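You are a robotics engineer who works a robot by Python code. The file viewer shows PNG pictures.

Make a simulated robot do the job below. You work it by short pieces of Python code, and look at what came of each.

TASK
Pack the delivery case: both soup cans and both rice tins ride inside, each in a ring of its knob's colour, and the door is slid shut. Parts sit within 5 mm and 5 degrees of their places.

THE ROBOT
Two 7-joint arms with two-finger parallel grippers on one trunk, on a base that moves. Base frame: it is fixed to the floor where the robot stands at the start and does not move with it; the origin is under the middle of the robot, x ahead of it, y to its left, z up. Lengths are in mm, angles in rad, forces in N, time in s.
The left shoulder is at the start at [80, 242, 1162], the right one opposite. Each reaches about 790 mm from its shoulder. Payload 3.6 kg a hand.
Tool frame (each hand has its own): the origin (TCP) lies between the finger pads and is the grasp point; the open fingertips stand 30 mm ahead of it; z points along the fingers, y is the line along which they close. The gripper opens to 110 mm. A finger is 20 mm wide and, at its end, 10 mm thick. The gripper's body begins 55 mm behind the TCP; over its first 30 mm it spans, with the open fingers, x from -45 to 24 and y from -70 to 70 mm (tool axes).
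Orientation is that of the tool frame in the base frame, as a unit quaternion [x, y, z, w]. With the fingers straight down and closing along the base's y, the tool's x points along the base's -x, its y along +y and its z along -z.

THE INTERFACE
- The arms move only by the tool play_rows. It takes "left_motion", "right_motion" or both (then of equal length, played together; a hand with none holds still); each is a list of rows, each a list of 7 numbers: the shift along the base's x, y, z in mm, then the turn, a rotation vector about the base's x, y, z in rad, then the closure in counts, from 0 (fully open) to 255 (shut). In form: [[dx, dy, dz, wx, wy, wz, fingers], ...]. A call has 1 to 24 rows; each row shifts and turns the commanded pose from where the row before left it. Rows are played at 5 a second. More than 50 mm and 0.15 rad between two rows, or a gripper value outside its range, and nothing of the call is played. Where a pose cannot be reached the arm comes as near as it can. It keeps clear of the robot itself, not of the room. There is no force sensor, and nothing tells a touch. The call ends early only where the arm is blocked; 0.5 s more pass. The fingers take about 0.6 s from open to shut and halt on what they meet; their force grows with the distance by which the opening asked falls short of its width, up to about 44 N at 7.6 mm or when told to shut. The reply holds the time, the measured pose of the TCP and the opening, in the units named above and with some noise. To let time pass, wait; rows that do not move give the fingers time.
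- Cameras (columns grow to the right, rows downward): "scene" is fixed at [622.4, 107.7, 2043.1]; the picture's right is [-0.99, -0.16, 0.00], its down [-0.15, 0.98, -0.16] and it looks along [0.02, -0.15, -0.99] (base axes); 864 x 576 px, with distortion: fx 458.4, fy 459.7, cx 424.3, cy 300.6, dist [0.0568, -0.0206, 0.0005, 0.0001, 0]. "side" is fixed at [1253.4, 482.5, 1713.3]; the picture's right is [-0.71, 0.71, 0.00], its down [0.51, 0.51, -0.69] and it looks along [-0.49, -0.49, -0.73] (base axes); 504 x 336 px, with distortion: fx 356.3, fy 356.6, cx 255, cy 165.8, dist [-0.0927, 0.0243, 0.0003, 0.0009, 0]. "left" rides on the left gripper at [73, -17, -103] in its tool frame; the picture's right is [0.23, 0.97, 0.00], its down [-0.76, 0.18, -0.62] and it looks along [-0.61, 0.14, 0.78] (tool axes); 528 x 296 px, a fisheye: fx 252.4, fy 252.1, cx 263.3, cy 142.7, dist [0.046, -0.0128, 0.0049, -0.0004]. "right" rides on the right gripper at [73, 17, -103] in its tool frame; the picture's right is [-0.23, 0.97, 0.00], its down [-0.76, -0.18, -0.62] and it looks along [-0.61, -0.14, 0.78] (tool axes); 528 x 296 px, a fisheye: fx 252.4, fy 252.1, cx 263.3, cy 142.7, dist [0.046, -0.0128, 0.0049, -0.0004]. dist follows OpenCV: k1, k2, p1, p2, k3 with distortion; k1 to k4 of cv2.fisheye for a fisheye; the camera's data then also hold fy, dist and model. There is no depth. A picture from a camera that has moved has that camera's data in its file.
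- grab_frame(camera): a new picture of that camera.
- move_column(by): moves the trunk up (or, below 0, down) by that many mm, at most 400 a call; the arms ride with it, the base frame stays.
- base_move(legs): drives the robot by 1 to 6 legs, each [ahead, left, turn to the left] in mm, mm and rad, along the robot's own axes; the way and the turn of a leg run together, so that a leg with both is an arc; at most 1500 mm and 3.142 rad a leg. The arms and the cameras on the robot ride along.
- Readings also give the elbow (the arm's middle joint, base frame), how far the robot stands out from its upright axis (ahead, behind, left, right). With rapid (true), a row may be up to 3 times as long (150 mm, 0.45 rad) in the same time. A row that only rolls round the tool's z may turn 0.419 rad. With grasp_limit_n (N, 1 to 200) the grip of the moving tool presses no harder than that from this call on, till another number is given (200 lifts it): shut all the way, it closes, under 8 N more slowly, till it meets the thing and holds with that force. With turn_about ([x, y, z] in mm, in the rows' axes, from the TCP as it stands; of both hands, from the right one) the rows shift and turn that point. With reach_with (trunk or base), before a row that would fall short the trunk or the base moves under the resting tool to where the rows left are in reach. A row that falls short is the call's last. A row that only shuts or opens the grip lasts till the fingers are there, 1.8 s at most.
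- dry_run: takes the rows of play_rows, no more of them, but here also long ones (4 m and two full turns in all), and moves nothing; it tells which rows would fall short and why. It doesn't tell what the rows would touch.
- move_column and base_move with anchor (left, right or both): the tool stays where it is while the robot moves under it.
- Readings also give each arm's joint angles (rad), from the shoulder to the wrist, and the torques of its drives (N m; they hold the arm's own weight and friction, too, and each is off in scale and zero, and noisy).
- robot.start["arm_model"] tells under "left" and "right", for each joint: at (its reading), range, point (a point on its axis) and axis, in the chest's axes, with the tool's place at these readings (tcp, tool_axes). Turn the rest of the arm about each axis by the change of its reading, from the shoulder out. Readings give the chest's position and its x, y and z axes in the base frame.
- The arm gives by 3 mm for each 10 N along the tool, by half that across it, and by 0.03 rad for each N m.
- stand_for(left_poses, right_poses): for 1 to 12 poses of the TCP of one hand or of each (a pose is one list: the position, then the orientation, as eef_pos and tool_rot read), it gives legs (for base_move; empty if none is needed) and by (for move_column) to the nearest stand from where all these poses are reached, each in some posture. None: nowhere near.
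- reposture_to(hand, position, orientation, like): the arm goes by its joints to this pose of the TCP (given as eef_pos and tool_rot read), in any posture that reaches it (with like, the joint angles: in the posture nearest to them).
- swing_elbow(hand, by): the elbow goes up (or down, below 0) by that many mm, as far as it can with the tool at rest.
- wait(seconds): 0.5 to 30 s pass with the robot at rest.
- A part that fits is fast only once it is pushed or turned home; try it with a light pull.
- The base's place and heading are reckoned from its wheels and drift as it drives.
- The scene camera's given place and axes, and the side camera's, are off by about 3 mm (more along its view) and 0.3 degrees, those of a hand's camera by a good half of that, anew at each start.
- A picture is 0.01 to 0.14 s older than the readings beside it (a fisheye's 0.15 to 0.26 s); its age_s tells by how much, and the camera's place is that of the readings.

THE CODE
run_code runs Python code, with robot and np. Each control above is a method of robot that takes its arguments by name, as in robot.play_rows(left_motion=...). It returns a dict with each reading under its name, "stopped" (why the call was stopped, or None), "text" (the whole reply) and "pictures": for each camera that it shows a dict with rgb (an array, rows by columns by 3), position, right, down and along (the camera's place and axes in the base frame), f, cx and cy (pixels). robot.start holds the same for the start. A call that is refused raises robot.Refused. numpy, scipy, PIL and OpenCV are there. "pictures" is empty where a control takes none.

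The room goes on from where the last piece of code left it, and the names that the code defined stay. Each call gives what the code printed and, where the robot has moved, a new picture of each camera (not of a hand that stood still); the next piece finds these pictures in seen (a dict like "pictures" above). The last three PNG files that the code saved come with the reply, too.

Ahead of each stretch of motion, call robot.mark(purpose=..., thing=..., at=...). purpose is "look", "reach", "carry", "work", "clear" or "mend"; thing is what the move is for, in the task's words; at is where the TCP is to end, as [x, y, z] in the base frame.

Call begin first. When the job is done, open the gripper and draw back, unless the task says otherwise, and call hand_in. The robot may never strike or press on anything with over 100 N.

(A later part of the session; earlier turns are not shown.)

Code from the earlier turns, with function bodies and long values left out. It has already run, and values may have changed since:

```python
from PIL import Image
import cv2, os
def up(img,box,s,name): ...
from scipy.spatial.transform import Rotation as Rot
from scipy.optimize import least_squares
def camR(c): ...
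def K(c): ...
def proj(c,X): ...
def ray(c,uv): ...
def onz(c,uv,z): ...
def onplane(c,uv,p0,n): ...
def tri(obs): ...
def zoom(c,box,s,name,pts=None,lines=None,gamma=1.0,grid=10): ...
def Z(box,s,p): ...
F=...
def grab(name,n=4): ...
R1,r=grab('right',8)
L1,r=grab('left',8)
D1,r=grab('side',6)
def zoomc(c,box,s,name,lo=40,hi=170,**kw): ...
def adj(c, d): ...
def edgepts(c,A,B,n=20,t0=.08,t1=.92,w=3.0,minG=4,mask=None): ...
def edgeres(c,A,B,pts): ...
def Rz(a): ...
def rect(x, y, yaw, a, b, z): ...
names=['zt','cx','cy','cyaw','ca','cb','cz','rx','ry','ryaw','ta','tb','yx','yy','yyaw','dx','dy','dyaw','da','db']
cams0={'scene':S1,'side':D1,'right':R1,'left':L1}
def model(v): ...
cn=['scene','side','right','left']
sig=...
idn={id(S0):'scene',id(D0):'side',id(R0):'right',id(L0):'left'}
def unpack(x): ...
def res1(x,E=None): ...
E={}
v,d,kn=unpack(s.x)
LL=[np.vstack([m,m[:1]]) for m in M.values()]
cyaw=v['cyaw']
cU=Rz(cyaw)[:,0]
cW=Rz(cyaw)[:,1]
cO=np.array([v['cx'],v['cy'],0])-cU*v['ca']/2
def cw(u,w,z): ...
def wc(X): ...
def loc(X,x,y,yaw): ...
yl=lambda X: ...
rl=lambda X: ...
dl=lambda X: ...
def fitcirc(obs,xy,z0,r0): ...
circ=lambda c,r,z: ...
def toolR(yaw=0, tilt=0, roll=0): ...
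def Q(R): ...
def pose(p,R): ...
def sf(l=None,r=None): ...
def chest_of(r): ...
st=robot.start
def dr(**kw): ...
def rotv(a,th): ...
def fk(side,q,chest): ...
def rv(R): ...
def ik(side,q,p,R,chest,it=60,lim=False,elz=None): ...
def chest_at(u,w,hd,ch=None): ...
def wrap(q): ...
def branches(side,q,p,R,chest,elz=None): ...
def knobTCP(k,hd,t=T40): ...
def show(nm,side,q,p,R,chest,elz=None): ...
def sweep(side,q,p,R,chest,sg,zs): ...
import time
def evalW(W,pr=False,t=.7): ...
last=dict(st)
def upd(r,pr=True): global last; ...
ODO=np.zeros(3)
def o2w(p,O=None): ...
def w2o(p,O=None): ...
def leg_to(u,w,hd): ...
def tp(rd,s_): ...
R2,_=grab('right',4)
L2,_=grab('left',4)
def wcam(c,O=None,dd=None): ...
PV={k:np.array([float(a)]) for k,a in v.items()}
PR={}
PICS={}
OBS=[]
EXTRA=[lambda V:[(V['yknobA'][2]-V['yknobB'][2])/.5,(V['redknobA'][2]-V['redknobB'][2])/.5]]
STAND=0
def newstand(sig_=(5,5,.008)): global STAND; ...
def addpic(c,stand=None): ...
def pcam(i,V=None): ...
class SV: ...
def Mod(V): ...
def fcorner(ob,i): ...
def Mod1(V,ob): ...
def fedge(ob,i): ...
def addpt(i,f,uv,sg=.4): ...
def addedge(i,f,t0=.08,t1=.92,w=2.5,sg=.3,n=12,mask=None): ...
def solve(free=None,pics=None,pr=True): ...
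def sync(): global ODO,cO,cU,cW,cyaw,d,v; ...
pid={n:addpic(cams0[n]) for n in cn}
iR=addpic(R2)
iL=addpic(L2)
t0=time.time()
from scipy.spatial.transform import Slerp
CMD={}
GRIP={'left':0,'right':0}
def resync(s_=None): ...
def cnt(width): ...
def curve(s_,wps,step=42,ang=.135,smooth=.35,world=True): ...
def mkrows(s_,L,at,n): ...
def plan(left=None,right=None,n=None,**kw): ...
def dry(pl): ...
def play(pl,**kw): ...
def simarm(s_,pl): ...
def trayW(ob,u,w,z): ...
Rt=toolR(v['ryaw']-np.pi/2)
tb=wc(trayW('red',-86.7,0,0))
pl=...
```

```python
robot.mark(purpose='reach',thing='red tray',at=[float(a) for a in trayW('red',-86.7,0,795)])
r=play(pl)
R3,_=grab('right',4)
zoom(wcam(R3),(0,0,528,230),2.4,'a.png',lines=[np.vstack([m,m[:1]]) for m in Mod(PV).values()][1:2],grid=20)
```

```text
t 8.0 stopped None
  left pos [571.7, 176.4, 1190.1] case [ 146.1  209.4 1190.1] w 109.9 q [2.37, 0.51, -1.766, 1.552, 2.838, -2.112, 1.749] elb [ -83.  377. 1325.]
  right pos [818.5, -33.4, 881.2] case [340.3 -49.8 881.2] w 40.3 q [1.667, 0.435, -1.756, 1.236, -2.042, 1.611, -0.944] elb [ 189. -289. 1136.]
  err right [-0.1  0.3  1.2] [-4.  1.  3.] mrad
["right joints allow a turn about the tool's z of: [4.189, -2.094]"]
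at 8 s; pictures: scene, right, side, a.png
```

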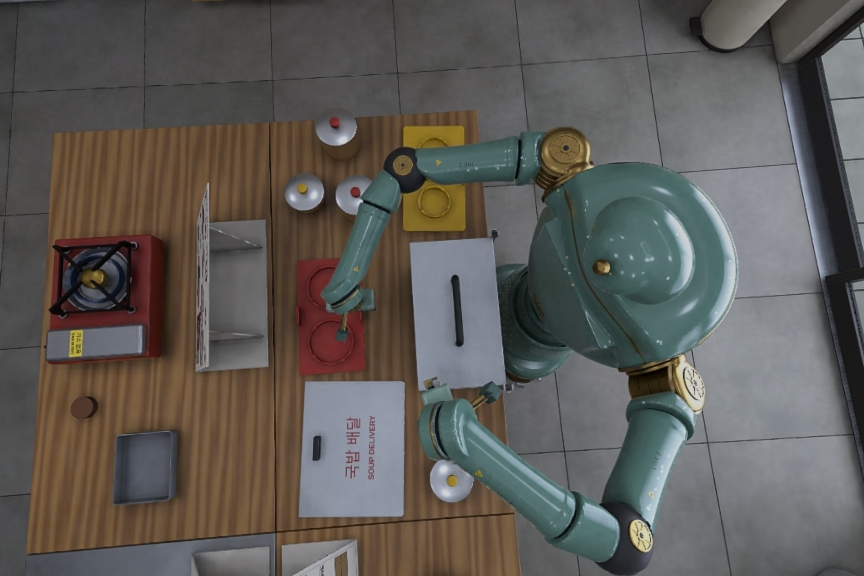

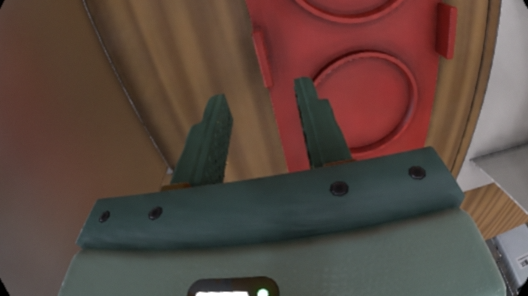

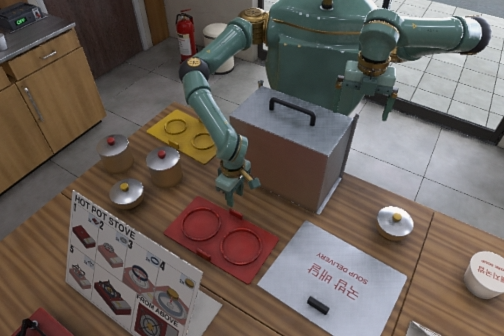

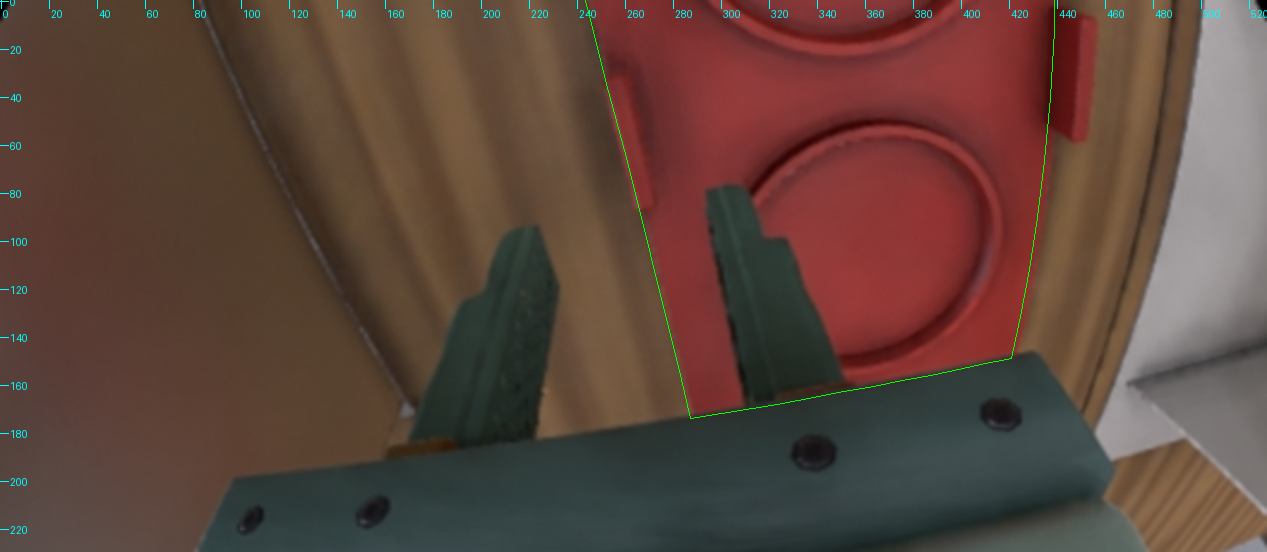

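```python
def toolpts(s_,pts,rd=None):
    p,R=tp(last if rd is None else rd,s_); return np.array([o2w(p+R@np.array(q,float)) for q in pts])
def fingerlines(s_,zt=30):
    h=last[s_+'_grip_width']/2; out=[]
    for sg in(1,-1):
        out.append(toolpts(s_,[(10,sg*h,-30),(10,sg*h,zt),(-10,sg*h,zt),(-10,sg*h,-30)])); out.append(toolpts(s_,[(10,sg*h,zt),(10,sg*(h+10),zt),(10,sg*(h+10),zt-20)]))
    return out
def boxlines(f,u0,u1,w0,w1,z0,z1):
    a=[f(u0,w0,z1),f(u1,w0,z1),f(u1,w1,z1),f(u0,w1,z1),f(u0,w0,z1)]
    return [a]+[[f(u,w,z0),f(u,w,z1)] for u in(u0,u1) for w in(w0,w1)]
fr=lambda u,w,z:trayW('red',u,w,z)
zoom(wcam(R3),(180,0,350,170),6.5,'a.png',lines=fingerlines('right')+boxlines(fr,-90.7,-82.7,-25,25,760,783),gamma=.7)
zoom(wcam(R3),(290,0,470,170),6,'b.png',gamma=.7)
D3,_=grab('side',4)
zoom(wcam(D3),(205,165,275,235),14,'c.png',lines=fingerlines('right'),gamma=.7)
```

```text
at 8 s; pictures: a.png, b.png, c.png
```

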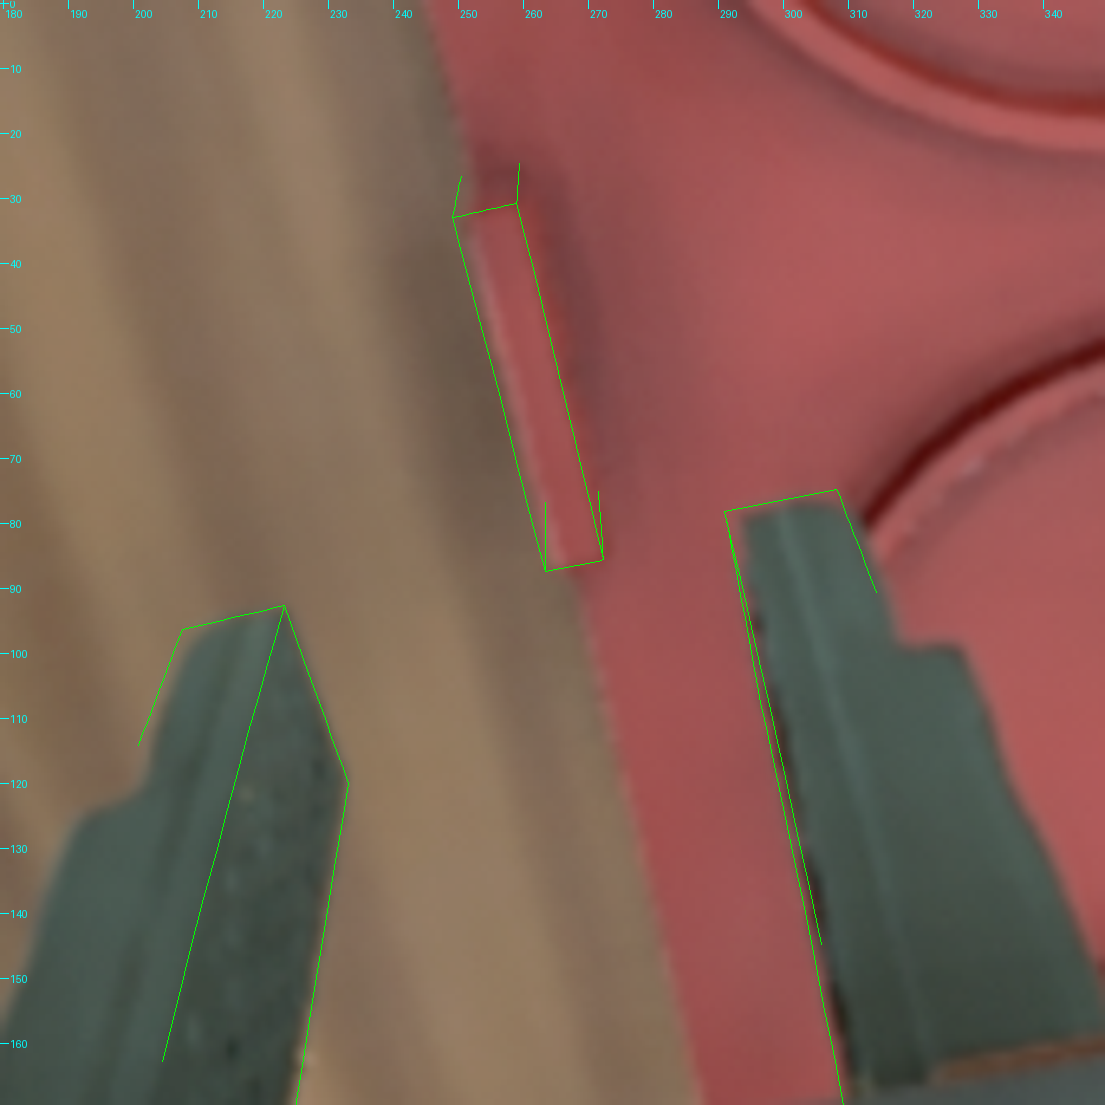

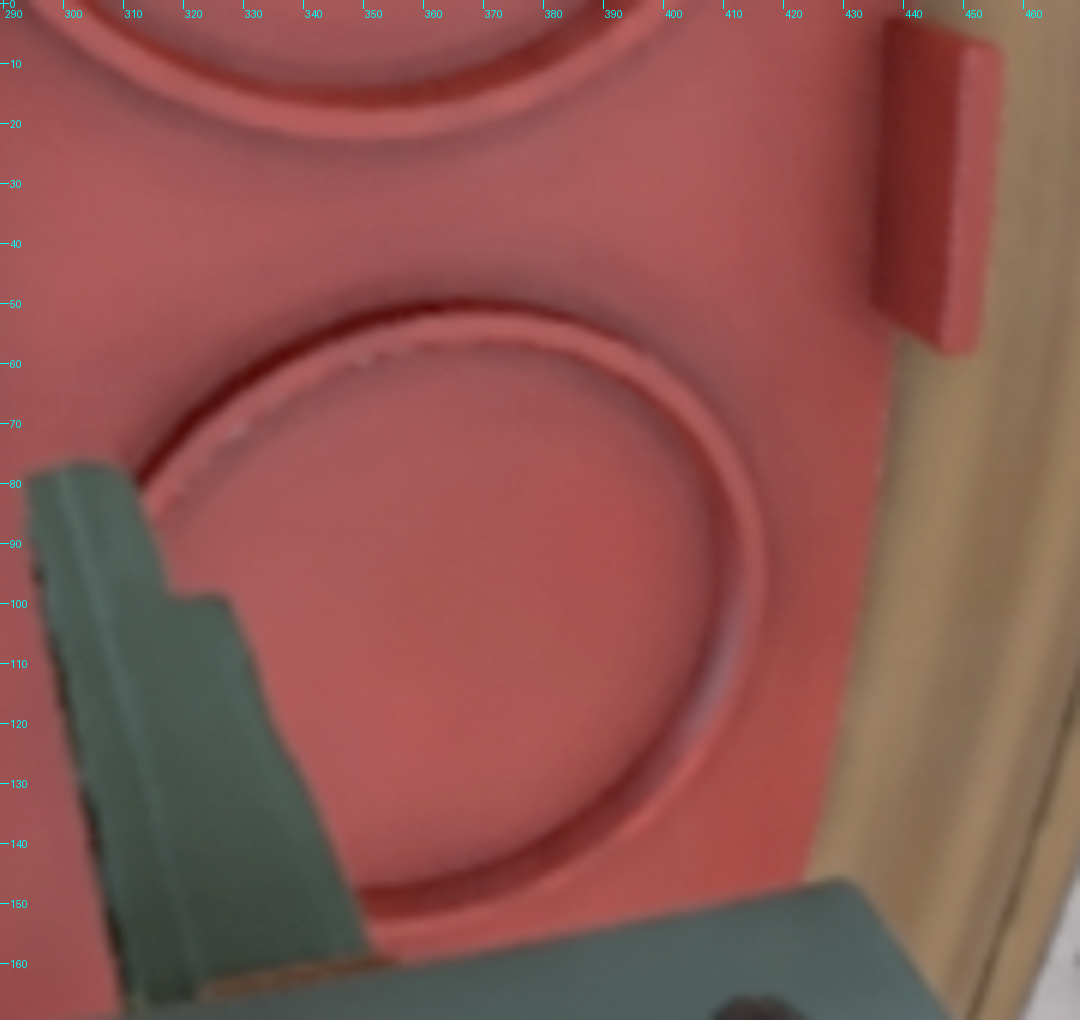

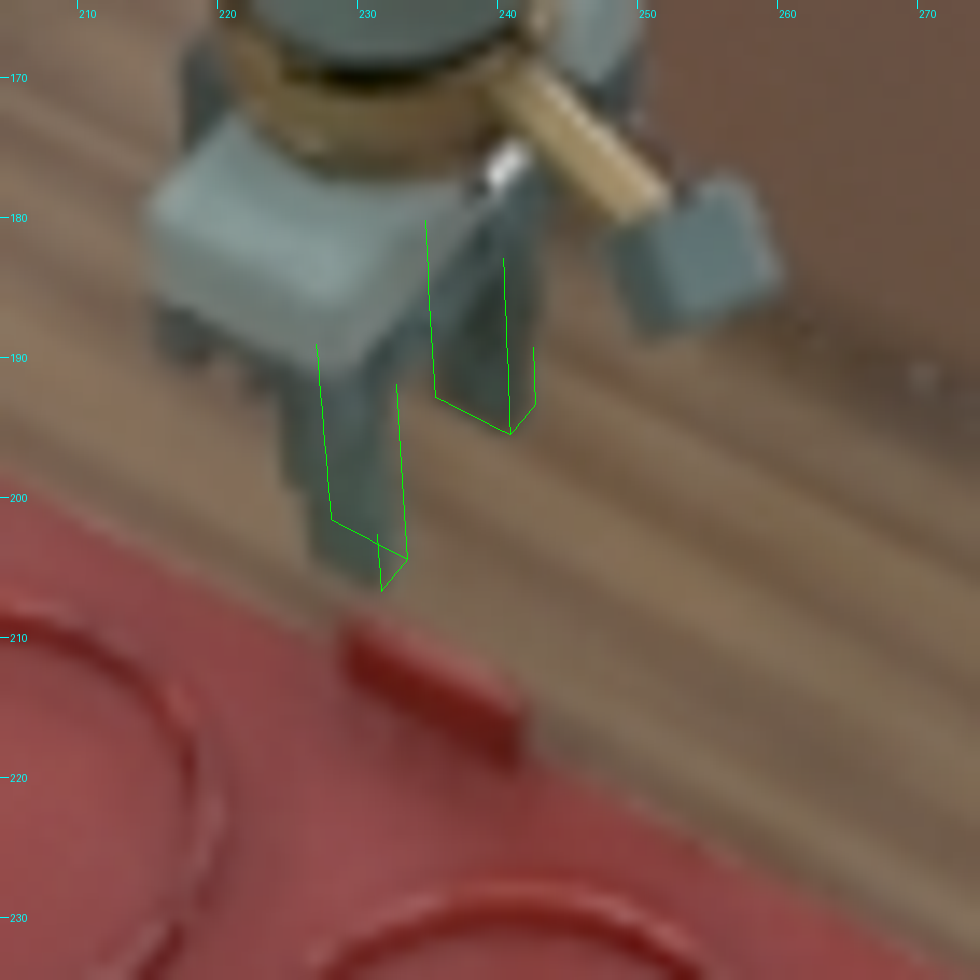

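```python
def ftool(s_,q,rd=None):
    p,R=tp(dict(last) if rd is None else rd,s_); X=p+R@np.array(q,float); k='odo%d'%STAND if STAND else None
    return lambda V:o2w(X,V[k] if k else np.zeros(3))
iR=addpic(R3); iD=addpic(D3); h=last['right_grip_width']/2
for q,uv in[((10,-h,30),(285,609)),((-10,-h,30),(349,783)),((10,h,30),(742,516))]: addpt(iR,ftool('right',q),Z((180,0),6.5,uv),.9)
for q,uv in[((10,h+10,30),(381,588)),((-10,h+10,30),(312,553)),((10,-h,30),(511,433)),((-10,-h,30),(437,397))]: addpt(iD,ftool('right',q),Z((205,165),14,uv),.5)
for ob,i,a,b in [('red',0,.03,.38),('red',0,.62,.75),('red',2,.62,.95)]: print(addedge(iR,fedge(ob,i),a,b,w=3),end=' ')
PV['tabh']=np.array([24.]); PV['tabl']=np.array([25.])
def ftab(ob,su,sw,du=4):
    k='r' if ob=='red' else 'y'
    def f(V):
        g=SV(V); return np.array([g[k+'x'],g[k+'y'],0])+Rz(g[k+'yaw'])@[su*(g['ta']/2-du),sw*g['tabl'],g['zt']+g['tabh']]
    return f
addpt(iR,ftab('red',-1,1),Z((180,0),6.5,(497,207)),.7); addpt(iR,ftab('red',-1,-1),Z((180,0),6.5,(578,568)),.7)
addpt(iR,ftab('red',1,1),Z((290,0),6,(982,42)),.7); addpt(iR,ftab('red',1,-1),Z((290,0),6,(960,356)),.7)
addpt(pid['side'],ftab('red',1,-1),Z((155,185),8,(338,513)),.5);addpt(pid['side'],ftab('red',1,1),Z((155,185),8,(447,572)),.5)
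addpt(pid['scene'],ftab('red',1,-1),Z((288,250),8,(76,455)),.5);addpt(pid['scene'],ftab('red',1,1),Z((288,250),8,(78,600)),.5)
_=solve()
c=pcam(iR)
ftW=lambda X:loc(X,v['rx'],v['ry'],v['ryaw'])
print('tab base',ftW(onplane(c,Z((290,0),6,(872,305)),trayW('red',v['ta']/2-8,0,0),Rz(v['ryaw'])[:,0])))
for z in(764,768): print([ftW(onz(c,Z((290,0),6,p),z)).round(1) for p in[(470,310),(470,341),(766,565),(735,565),(370,112),(370,140)]])
```

```text
12 3 10 cost 83.0 n 1001
zt [759.1] +- [1.4] | cx [569.4] +- [1.] | cy [-40.5] +- [1.] | cyaw [0.2204] +- [0.002] | ca [190.8] +- [0.6] | cb [330.8] +- [0.9] | cz [1025.8] +- [1.2] | rx [903.4] +- [1.4] | ry [-16.6] +- [1.3] | ryaw [0.2233] +- [0.003] | ta [181.3] +- [0.7] | tb [321.4] +- [0.9] | yx [679.] +- [1.4] | yy [-461.2] +- [1.6] | yyaw [0.161] +- [0.003] | dx [776.5] +- [1.5] | dy [323.9] +- [1.6] | dyaw [0.1554] +- [0.003] | da [272.] +- [0.8] | db [344.6] +- [1.] | cam_scene [ 1.2605 -3.1167  3.8696 -0.0015  0.0031 -0.001 ] +- [2.1 2.  2.8 0.  0.  0. ] | cam_side [-1.4721 -0.085   0.7794 -0.0035  0.0028 -0.0007] +- [2.5 2.  3.  0.  0.  0. ] | cam_right [-0.0583 -2.0235  2.1674 -0.0026  0.0027 -0.0009] +- [0.8 1.1 1.4 0.  0.  0. ] | cam_left [-0.3883  1.9113 -0.6705 -0.0011  0.0012 -0.0009] +- [1.1 1.4 1.3 0.  0.  0. ] | redknobA [ 963.6 -523.4  875.1] +- [2.  2.3 2. ] | redknobB [ 873.9 -338.9  875.1] +- [1.7 1.8 2. ] | yknobA [1029.7 -340.6  833.8] +- [1.9 2.1 1.7] | yknobB [509.2 352.4 833.8] +- [1.4 1.6 1.6] | odo1 [-0.4633 -1.0963 -0.0033] +- [1.2 1.2 0. ] | tabh [24.4] +- [0.9] | tabl [25.] +- [0.3] | 
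tab base [ 82.63 -23.59 763.72]
[array([  8.4, -16.1, 764. ]), array([  8.2, -21.2, 764. ]), array([ 65.7, -71.2, 764. ]), array([ 59.1, -70.2, 764. ]), array([ -5.3,  16.9, 764. ]), array([ -5.7,  12.7, 764. ])]
[array([  6.9, -14.5, 768. ]), array([  6.7, -19.5, 768. ]), array([ 63.2, -68.6, 768. ]), array([ 56.7, -67.6, 768. ]), array([ -6.5,  17.9, 768. ]), array([ -6.9,  13.8, 768. ])]
at 8 s; pictures: none, as the robot has not moved
```

```python
Rt=toolR(v['ryaw']-np.pi/2); g=trayW('red',-86.6,0,795.0)
robot.mark(purpose='reach',thing='red tray',at=[float(a) for a in w2o(g)])
pl=plan(right=[(g+[0,0,30],Rt,cnt(28)),(g,Rt,cnt(26))],n=5); r=play(pl)
def grip(s_,c,n=1,**kw):
    r=robot.play_rows(**{s_+'_motion':[[0,0,0,0,0,0,float(c)]]*n},**kw); GRIP[s_]=c; return upd(r)
r=grip('right',255)
print(last['right_joint torques'])
R4,_=grab('right',4)
zoom(wcam(R4),(170,0,528,200),3.4,'a.png',lines=fingerlines('right')+boxlines(fr,-90.7,-82.7,-25,25,762,783.5)+boxlines(fr,82.7,90.7,-25,25,762,783.5),gamma=.7,grid=20)
```

```text
t 9.7 stopped None
  left pos [571.5, 176.2, 1190.3] case [ 144.8  209.5 1190.3] w 109.9 q [2.37, 0.51, -1.766, 1.552, 2.838, -2.112, 1.749] elb [ -84.  378. 1325.]
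  right pos [819.4, -35.7, 796.9] case [339.6 -52.1 796.9] w 25.7 q [1.503, 0.367, -1.765, 1.075, -2.061, 1.456, -0.946] elb [ 178. -268. 1086.]
  err right [ 0.1 -2.2  1.9] [-6. -1.  2.] mrad
["right joints allow a turn about the tool's z of: [4.189, -2.094]"]
t 10.2 stopped None
  left pos [571.5, 176.4, 1190.2] case [ 144.9  209.7 1190.2] w 109.9 q [2.37, 0.51, -1.766, 1.552, 2.838, -2.11, 1.749] elb [ -84.  378. 1325.]
  right pos [819.1, -35.5, 797.1] case [339.3 -51.8 797.1] w 7.7 q [1.504, 0.367, -1.765, 1.077, -2.063, 1.456, -0.944] elb [ 180. -269. 1086.]
[23.04, -0.09, 4.63, 0.24, 0.29, 0.2, 0.09]
at 10 s; pictures: scene, right, side, a.png
```

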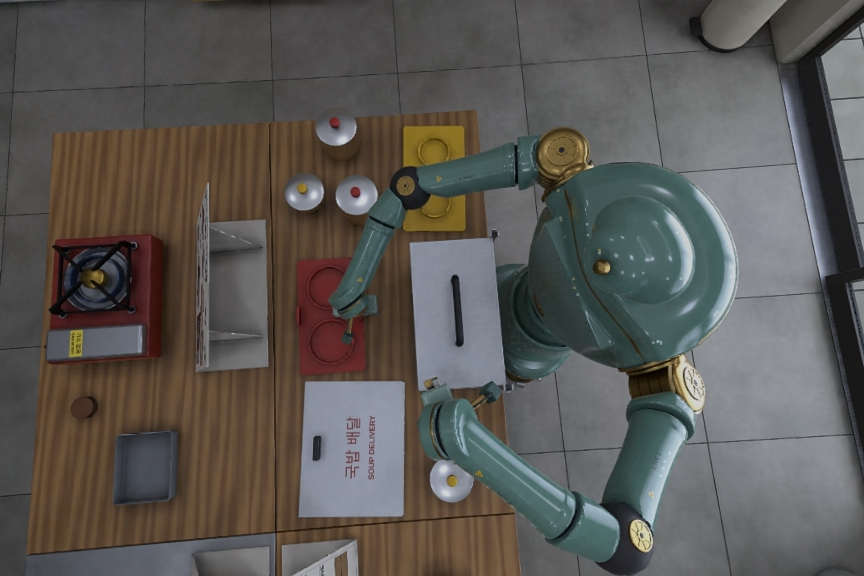

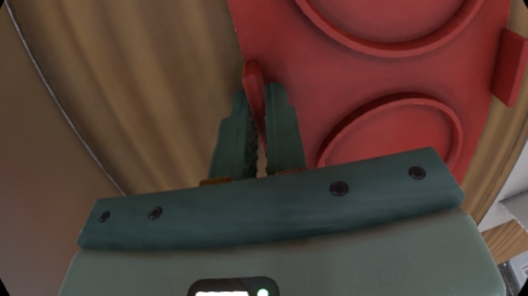

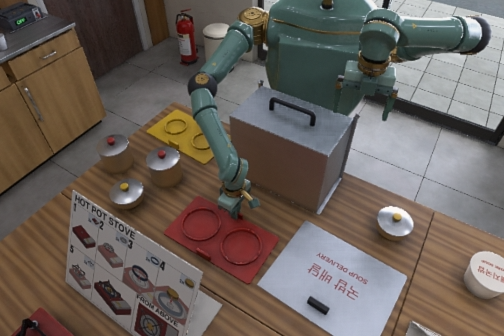

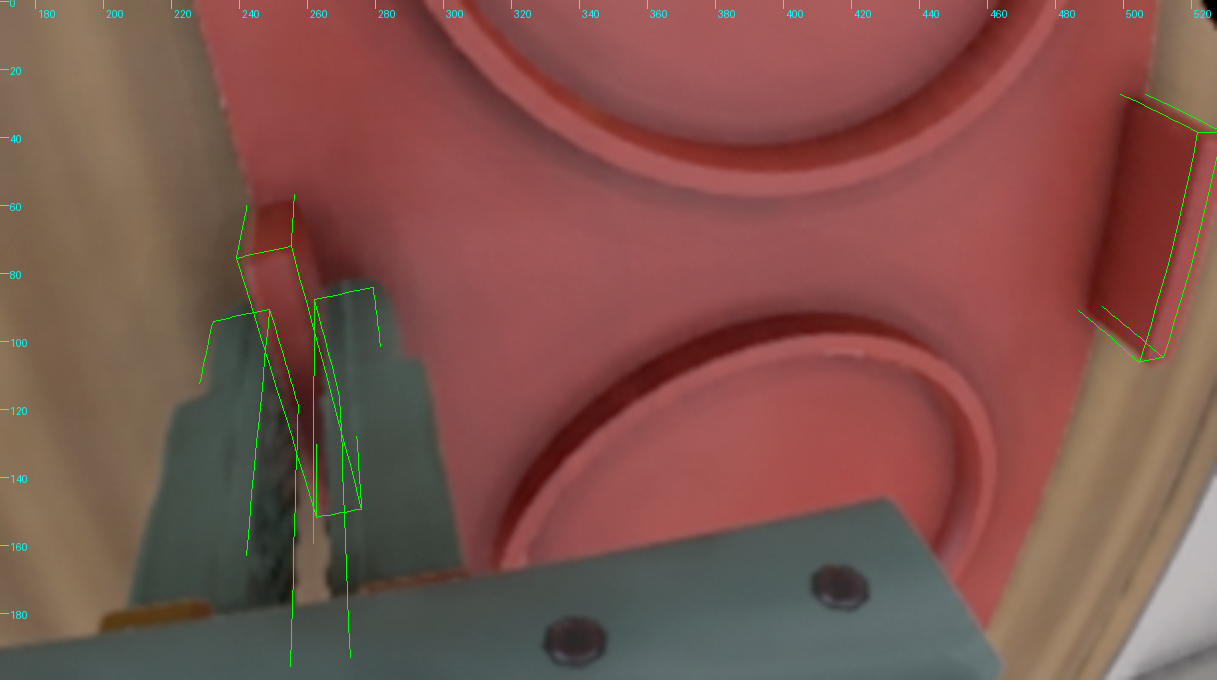

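```python
def camT(s_):  # mean camera pose in the tool frame
    pos={'right':[71.7,14.8,-103.6],'left':[73.1,-18.2,-102.5]}[s_]
    Rm={'right':[[-0.2268,0.974,-0.0014],[-0.7613,-0.1782,-0.6235],[-0.6075,-0.1402,0.7819]],'left':[[0.2273,0.9738,-0.0003],[-0.7617,0.1776,-0.6231],[-0.6068,0.1418,0.7821]]}[s_]
    return np.array(pos),np.array(Rm)
def virt(s_,p,R,base):
    pc,Rc=camT(s_); c=dict(base); c['position']=p+R@pc; c['right'],c['down'],c['along']=Rc@R.T; return c
def caselines():
    L=[]
    for sg in(1,-1):
        L+=[[cw(-6,sg*165,760),cw(-6,sg*165,1040)],[cw(5,sg*160,766),cw(185,sg*160,766)],[cw(5,sg*160,912),cw(185,sg*160,912)]]
    L+=[[cw(-6,-165,760),cw(-6,165,760)],[cw(0,-165,1026),cw(0,165,1026)]]
    return L
def traylines(uc,z): 
    m=[cw(uc-90,-160,z),cw(uc-90,160,z),cw(uc+90,160,z),cw(uc+90,-160,z),cw(uc-90,-160,z)]
    return [m]+[[cw(uc+60*np.cos(a),w+60*np.sin(a),z+6) for a in np.linspace(0,6.29,13)] for w in(77,-77)]
ims=[]
for i,(P_,hd,t) in enumerate([((-185,225,915),-.75,.62),((-185,225,915),-.9,.75),((-200,230,900),-.65,.75),((-215,205,915),-.55,.7)]):
    c=virt('left',cw(*P_),toolR(cyaw+hd,t),L2); print(wc(c['position']))
    zoom(c,(0,0,528,220),1.5,'t.png',lines=caselines()+traylines(-105,766),grid=0); ims.append(np.array(Image.open('t.png')))
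Image.fromarray(np.vstack([np.hstack(ims[:2]),np.hstack(ims[2:])])).save('a.png'); os.remove('t.png')
```

```text
[-284.51  292.83  955.95]
[-275.93  310.31  940.17]
[-309.21  290.16  925.17]
[-328.47  253.22  946.3 ]
at 10 s; pictures: a.png
```

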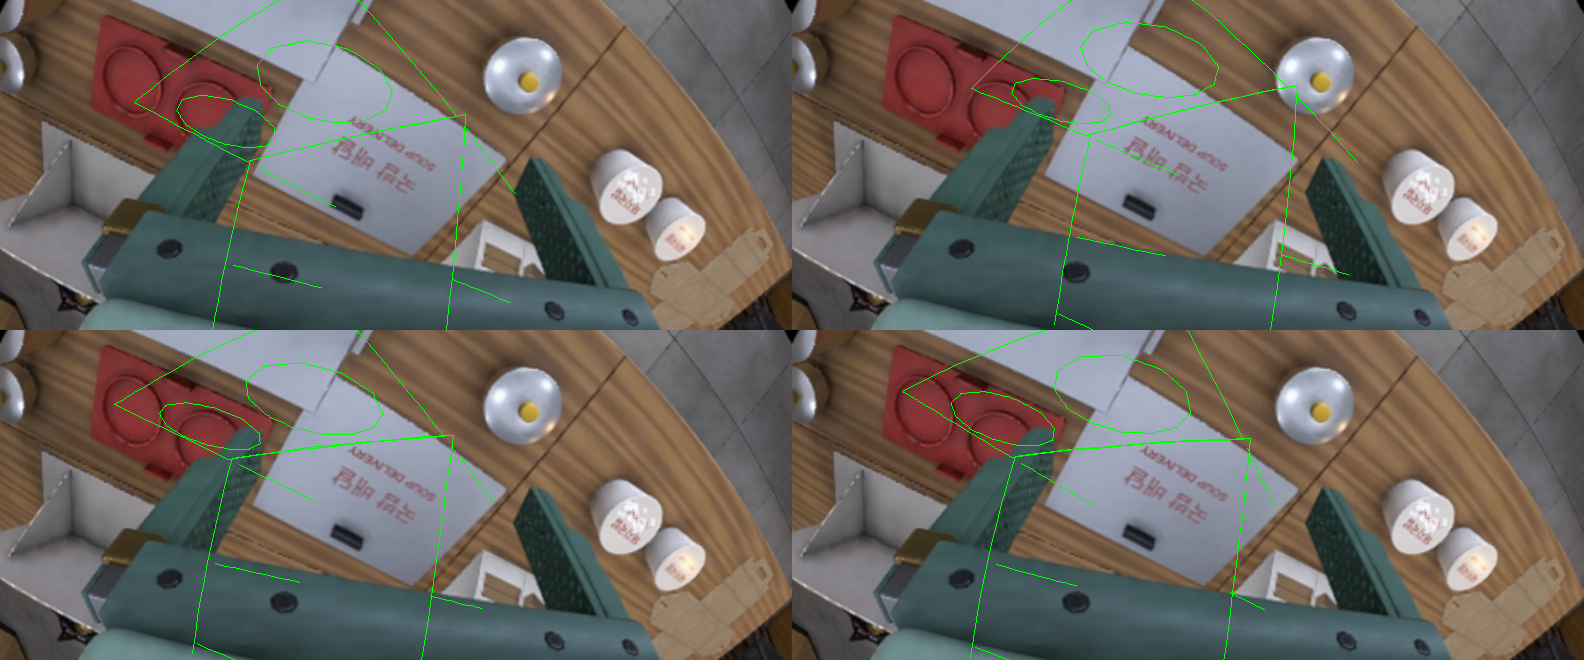

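```python
def robT(): 
    x,y,h=last['robot x, y, heading']; return o2w([x,y,0]),h+ODO[2]
def asif(stand,p,R):
    # world pose now that becomes (p,R) once the base is at stand
    b,h=robT(); b2=cw(stand[0],stand[1],0); h2=cyaw+stand[2]
    return b+Rz(h-h2)@(p-b2),Rz(h-h2)@R
I_=(-480,-110,.2)
pO,RO=asif(I_,cw(-180,228,910),toolR(cyaw-.9,.8)); print(wc(pO))
pL,RL=CMD['left']; Rm=Slerp([0,1],Rot.from_matrix([Rz(ODO[2])@RL,RO]))(.45).as_matrix()
tb=wc(trayW('red',-86.6,0,0))
pl=plan(left=[(cw(20,310,1110),Rm),(pO,RO)],right=[(cw(tb[0],tb[1],1140),None)])
print(dry(pl)); simarm('left',pl); simarm('right',pl)
```

```text
[-12.1 301.8 910. ]
12 rows: every row is in reach
2 [ 2.24  0.94 -1.59  2.03  2.56 -1.95  1.5 ] 0 tcp [  78.  264. 1147.] elb [-167.  465. 1261.]
5 [ 1.96  1.4  -1.44  2.35  2.26 -1.62  0.92] 0 tcp [  19.  305. 1081.] elb [-286.  499. 1184.]
8 [ 1.66  1.64 -1.62  2.43  1.89 -0.98  0.13] 0 tcp [ -1. 305. 981.] elb [-357.  488. 1160.]
11 [ 1.52  1.64 -1.84  2.32  1.93 -0.59 -0.59] 0 tcp [-12. 302. 910.] elb [-360.  487. 1153.]
2 [ 1.66  0.43 -1.76  1.22 -2.04  1.6  -0.95] 0 tcp [340. -50. 879.] elb [ 187. -286. 1134.]
5 [ 1.85  0.46 -1.75  1.28 -1.99  1.78 -1.02] 0 tcp [340. -50. 976.] elb [ 186. -294. 1190.]
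8 [ 2.04  0.43 -1.76  1.21 -1.94  1.96 -1.15] 0 tcp [ 340.  -50. 1072.] elb [ 177. -288. 1244.]
11 [ 2.17  0.37 -1.8   1.09 -1.91  2.1  -1.29] 0 tcp [ 340.  -50. 1140.] elb [ 164. -275. 1282.]
at 10 s; pictures: scene, side
```

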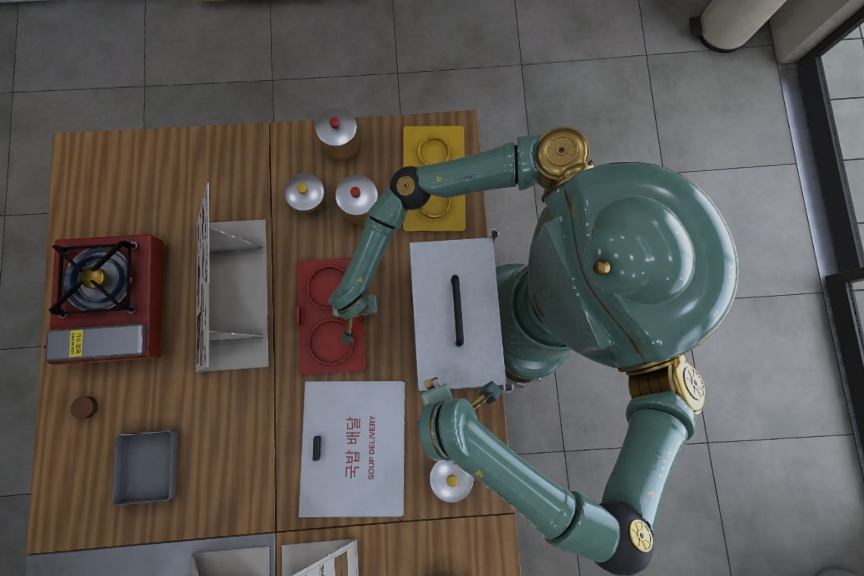

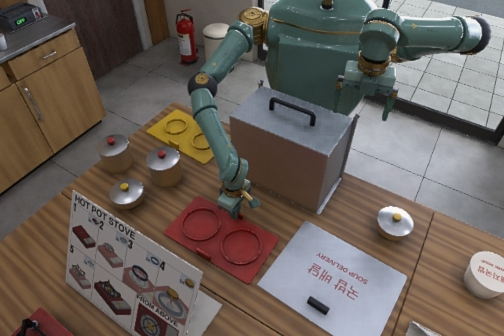

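```python
grab_red=dict(last); R4w=wcam(R4)
pl=plan(left=[(cw(20,310,1110),Rm),(pO,RO)],right=[(cw(tb[0],tb[1],1140),None)],n=14)
robot.mark(purpose='carry',thing='red tray',at=[float(a) for a in w2o(cw(-88,0,800))])
r=play(pl); print(last['right_joint torques'])
R5,_=grab('right',4)
a=R4['rgb'][:200,170:];b=R5['rgb'][:200,170:]
Image.fromarray(np.dstack([a[...,0],b[...,0],b[...,0]])).resize((358*3,600),Image.BICUBIC).save('a.png')
```

```text
t 14.2 stopped None
  left pos [397.7, 228.9, 910.5] case [-13.  299.4 910.5] w 109.9 q [1.501, 1.648, -1.822, 2.332, 1.922, -0.581, -0.59] elb [-360.  487. 1154.]
  right pos [818.9, -34.5, 1142.9] case [ 339.3  -50.8 1142.9] w 0.1 q [2.175, 0.372, -1.794, 1.094, -1.916, 2.117, -1.295] elb [ 168. -276. 1282.]
  err left [-0.3 -2.5  0.5] [ 0. -0.  3.] mrad
  err right [-0.4 -1.   2.9] [-7. -2.  2.] mrad
["left joints allow a turn about the tool's z of: [2.443, -3.491]", "right joints allow a turn about the tool's z of: [4.712, -1.745]"]
[24.8, -0.23, 4.75, -2.03, 0.03, 0.12, -0.02]
at 14 s; pictures: scene, right, left, side, a.png
```

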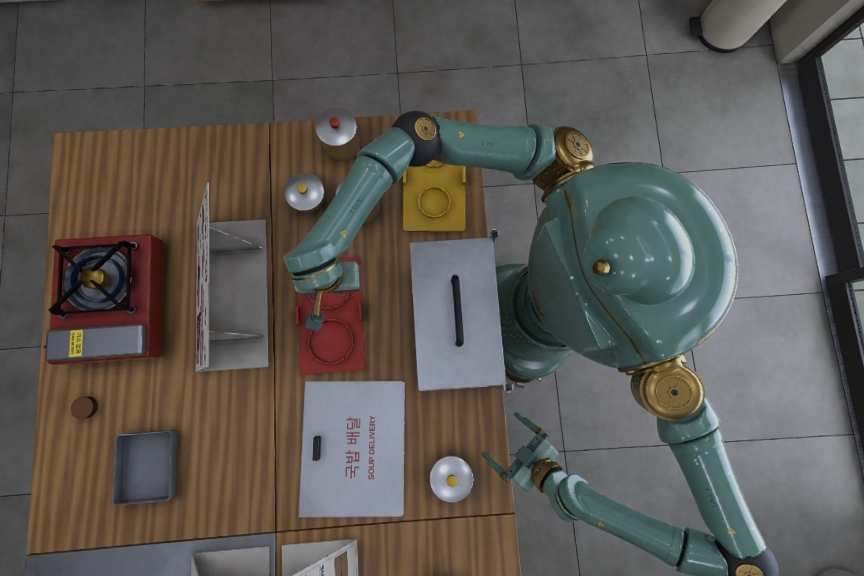

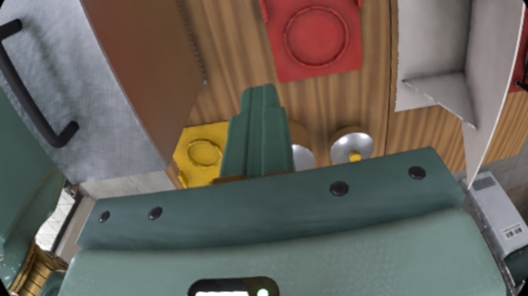

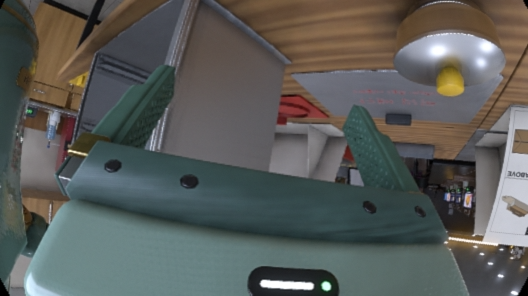

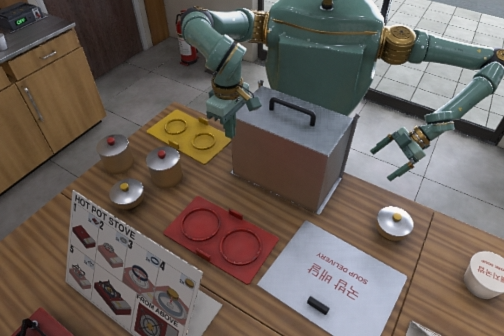

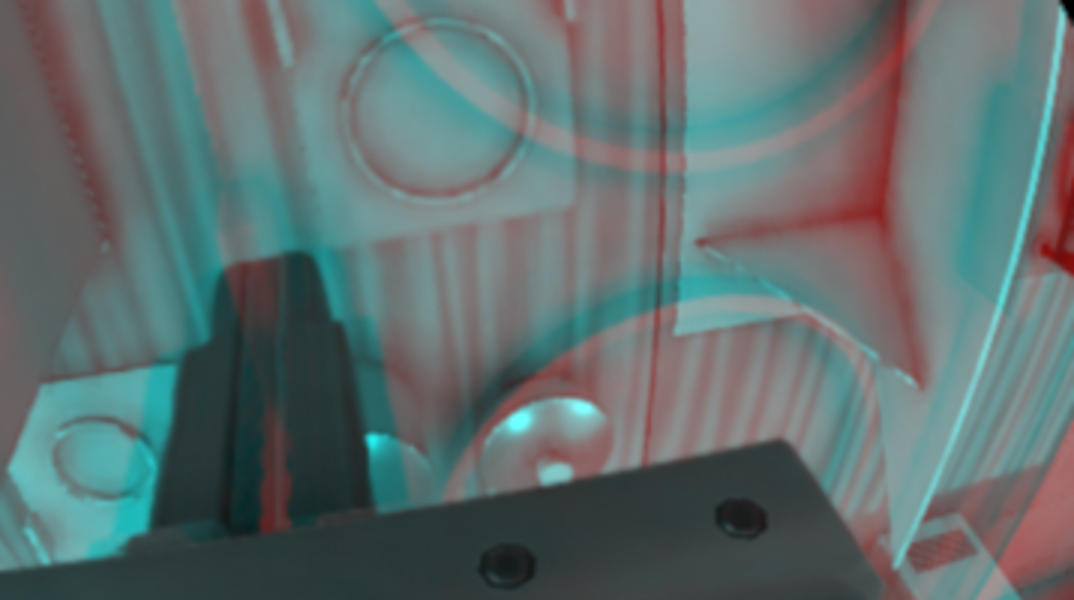

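```python
S5,_=grab('scene',4); D5,_=grab('side',4); L5,_=grab('left',4)
iS=addpic(S5); iD=addpic(D5); iR=addpic(R5)
for i in(iS,iD,iR):
    for e in range(4):
        A,B=fedge('red',e)(PV); pts=edgepts(pcam(i),A,B,w=4); r_=edgeres(pcam(i),A,B,pts); print(PICS[i][0]['name'],e,len(pts),np.round(r_[::3],1))
def diff(a,b,box,s,name):
    x0,y0,x1,y1=box; A=a['rgb'][y0:y1,x0:x1].astype(float);B=b['rgb'][y0:y1,x0:x1].astype(float)
    Image.fromarray(np.hstack([A,B,np.clip(128+3*(B-A),0,255)]).astype(np.uint8)).resize((int(3*(x1-x0)*s),int((y1-y0)*s)),Image.BICUBIC).save(name)
diff(D1,D5,(155,185,290,295),3.4,'a.png')
zoom(R4,(215,40,315,190),7,'b.png',gamma=.55)
zoom(L5,(280,0,520,140),5,'c.png',gamma=.8)
```

```text
scene 0 19 [ 3.1  2.5  0.2  1.7 -0.2  0.4  1. ]
scene 1 20 [ 0.1  0.4  0.8  0.1  0.1  0.7 -0.7]
scene 2 18 [-0.3  0.  -0.3 -0.1  0.  -2.6]
scene 3 7 [ 2.8  1.2 -3.2]
side 0 20 [ 0.8  0.6  0.7 -1.4 -3.6 -3.2  0.2]
side 1 20 [ 0.7  0.7  0.7 -0.9 -0.8  0.5 -1. ]
side 2 20 [-1.1 -1.1 -1.2  3.2  0.3  0.4  0.4]
side 3 20 [-0.3 -0.3 -0.3 -0.3 -0.1 -0.2 -0.3]
right 0 11 [ 0.8  0.9  0.8 -0. ]
right 1 0 []
right 2 8 [-2.8  0.1 -0.3]
right 3 20 [-0.6 -0.7 -0.7 -0.8 -0.6 -0.7 -0.9]
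at 14 s; pictures: a.png, b.png, c.png
```

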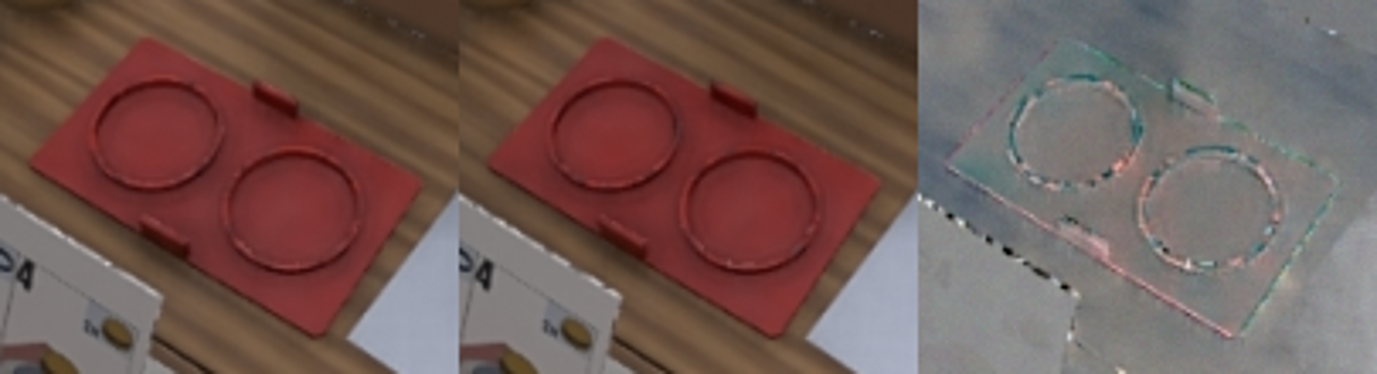

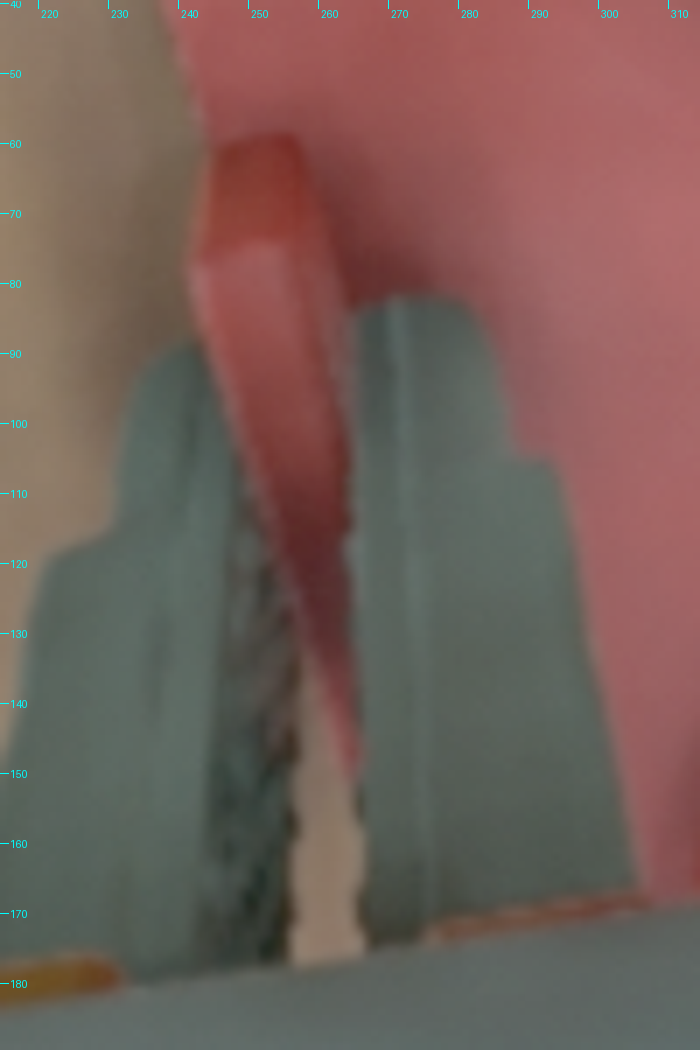

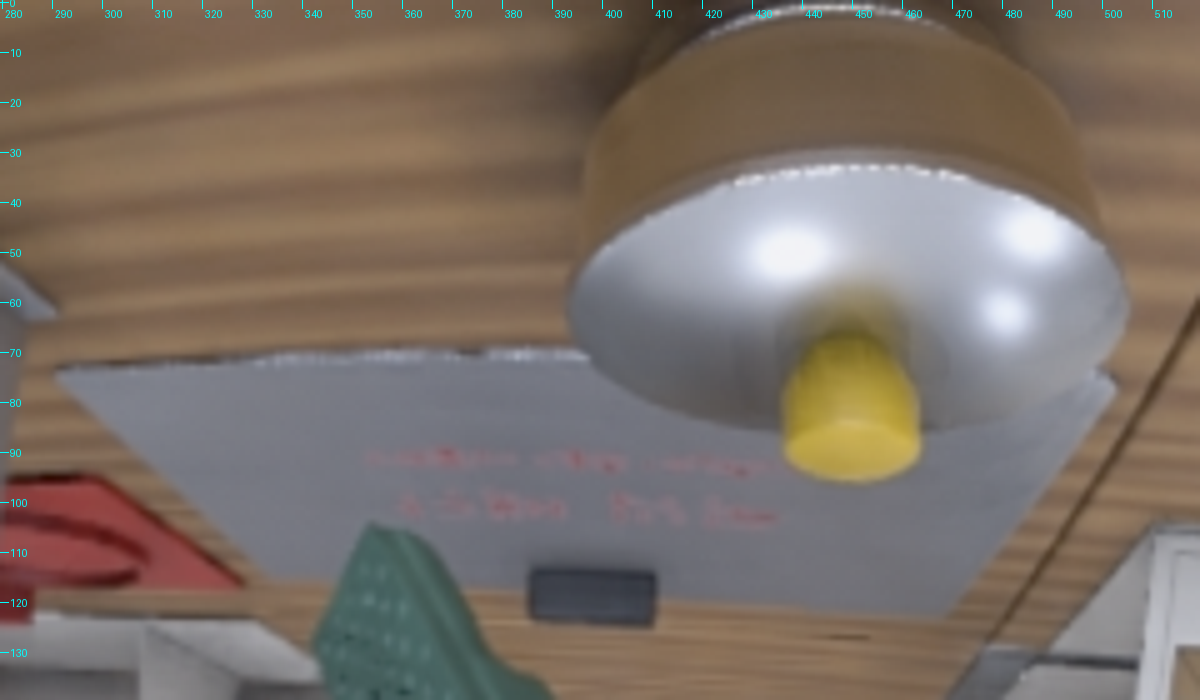

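```python
def objW(P,q): return np.array(q,float)@(Rz(P[5])@Rot.from_rotvec([P[3],P[4],0]).as_matrix()).T+P[:3]
def fo(name,q): return lambda V:objW(V[name],q)
TA,TB=v['ta']/2,v['tb']/2
TC=np.array([[-TA,-TB,0],[-TA,TB,0],[TA,TB,0],[TA,-TB,0]])
def fte(name,i,dz=-1.5): return fo(name,TC[[i,(i+1)%4]]+[0,0,dz])
PV['Pr1']=np.array([v['rx']+1.5,v['ry'],762.,0,0,v['ryaw']]); PR['Pr1']=(PV['Pr1'].copy(),np.array([10,10,.3,1e-4,1e-4,.05]))
for i,es in((iS,[(0,.62,.95),(1,.1,.9),(2,.62,.95),(2,.05,.38)]),(iD,[(0,.05,.38),(0,.62,.95),(1,.1,.9),(3,.1,.9)]),(iR,[(0,.05,.38),(3,.1,.9),(2,.62,.95)])):
    for e,a,b in es: addedge(i,fte('Pr1',e),a,b,w=2)
_=solve(free=['Pr1','pn%d'%iR],pics=[iS,iD,iR])
resync('right')
Rt=toolR(PV['Pr1'][5]-np.pi/2); g=objW(PV['Pr1'],[-86.6,0,30.5]); print(wc(g))
robot.mark(purpose='mend',thing='red tray',at=[float(a) for a in w2o(g)])
pl=plan(right=[(g+[0,0,120],Rt,cnt(30)),(g+[0,0,25],Rt,cnt(30)),(g,Rt,cnt(26))]); print(dry(pl)); r=play(pl)
print(last['right_joint torques'])
```

```text
cost 10.3 n 133
Pr1 [904.625  -17.6155 761.7061   0.       0.       0.2261] +- [0.337 0.412 0.416 0.    0.    0.003] | 
[340.94 -51.49 792.21]
10 rows: every row is in reach
t 16.5 stopped None
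  left pos [396.2, 228.2, 912.2] case [-14.6 299.1 912.2] w 109.9 q [1.496, 1.644, -1.826, 2.33, 1.916, -0.574, -0.59] elb [-363.  481. 1158.]
  right pos [821.1, -37.5, 796.5] case [340.8 -54.2 796.5] w 26.2 q [1.484, 0.374, -1.74, 1.072, -2.082, 1.454, -0.955] elb [ 179. -272. 1083.]
  err right [ 0.5 -2.7  4.3] [ 2. -7. -1.] mrad
["right joints allow a turn about the tool's z of: [4.189, -2.094]"]
[18.17, -0.8, 3.21, 0.23, 0.33, -0.36, 0.03]
at 16 s; pictures: scene, right, side
```

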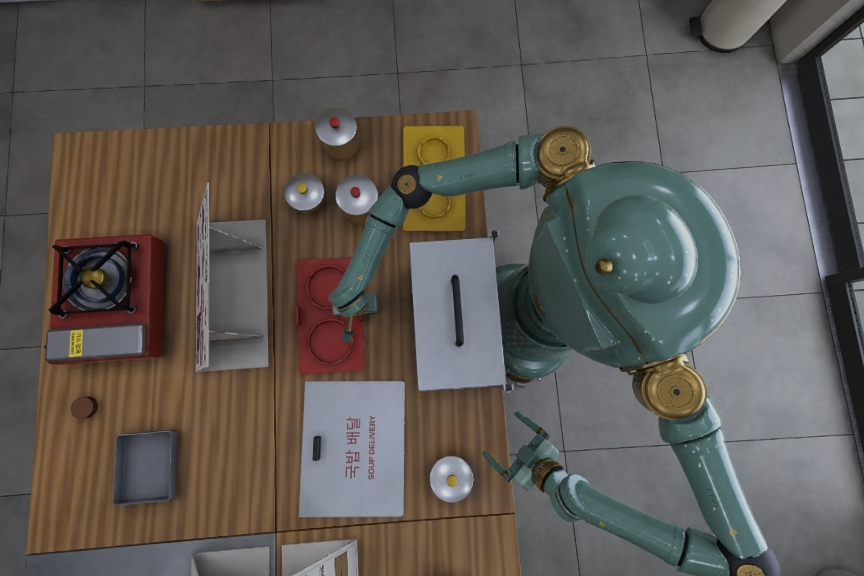

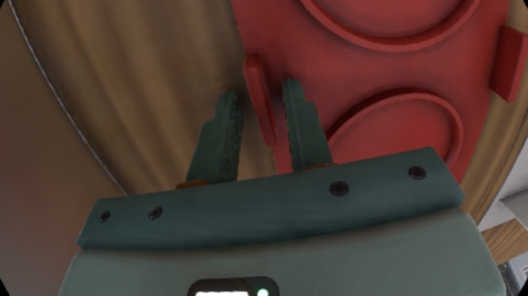

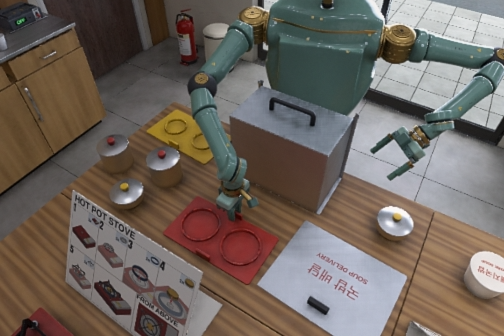

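```python
def step(s_,dp=(0,0,0),dw=(0,0,0),g=None,n=1,case=True,**kw):
    g=GRIP[s_] if g is None else g
    Rc=Rz(cyaw-ODO[2]) if case else np.eye(3)
    dp=Rc@np.array(dp,float); dw=Rc@np.array(dw,float); p,R=CMD[s_]; rows=[];poses=[]
    for i in range(n):
        rows.append([float(a) for a in np.r_[dp/n,dw/n,g]]); p=p+dp/n; R=Rot.from_rotvec(dw/n).as_matrix()@R; poses.append((p,R,g))
    r=play({s_:(rows,poses)},**kw); print('  tq',last[s_+'_joint torques']); return r
step('right',(0,0,3))
grip('right',255,n=2); print(last['right_joint torques'])
R6,_=grab('right',4); rd6=dict(last)
step('right',(0,0,10),n=3)
R7,_=grab('right',4); rd7=dict(last)
def ana(A,B,box,s,name):
    x0,y0,x1,y1=box; a=A['rgb'][y0:y1,x0:x1];b=B['rgb'][y0:y1,x0:x1]
    Image.fromarray(np.vstack([a,b])).resize((int((x1-x0)*s),int(2*(y1-y0)*s)),Image.BICUBIC).save(name)
ana(R6,R7,(170,0,528,190),3,'a.png')
```

```text
t 16.9 stopped None
  left pos [397.7, 228.1, 910.7] case [-13.1 298.7 910.7] w 109.9 q [1.496, 1.644, -1.826, 2.33, 1.916, -0.574, -0.592] elb [-363.  485. 1155.]
  right pos [821.0, -37.5, 796.6] case [340.7 -54.2 796.6] w 26.3 q [1.487, 0.379, -1.742, 1.084, -2.086, 1.456, -0.946] elb [ 177. -272. 1084.]
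  err right [ 0.4 -2.7  1.4] [ 1. -8. -1.] mrad
["right joints allow a turn about the tool's z of: [4.189, -2.094]"]
  tq [21.23, -0.58, 4.49, -0.08, 0.42, -0.14, -0.07]
t 17.7 stopped None
  left pos [397.6, 228.3, 910.9] case [-13.2 298.9 910.9] w 109.9 q [1.496, 1.646, -1.826, 2.33, 1.916, -0.574, -0.59] elb [-363.  485. 1155.]
  right pos [821.5, -36.0, 795.2] case [341.5 -52.9 795.2] w 7.6 q [1.485, 0.379, -1.735, 1.075, -2.079, 1.454, -0.953] elb [ 175. -273. 1084.]
[20.88, -0.5, 4.13, -0.06, 0.32, 0.11, -0.05]
t 19.0 stopped None
  left pos [398.1, 228.4, 910.9] case [-12.7 298.9 910.9] w 109.9 q [1.497, 1.646, -1.826, 2.33, 1.916, -0.576, -0.59] elb [-363.  485. 1155.]
  right pos [821.6, -35.6, 803.0] case [341.7 -52.5 803. ] w 7.6 q [1.503, 0.379, -1.738, 1.087, -2.073, 1.473, -0.958] elb [ 180. -275. 1090.]
  err right [ 1.  -0.8 -2.2] [ 2.  6. -4.] mrad
["right joints allow a turn about the tool's z of: [4.189, -2.094]"]
  tq [28.97, 0.2, 5.79, -0.27, -0.4, -0.25, 0.05]
at 19 s; pictures: scene, right, side, a.png
```

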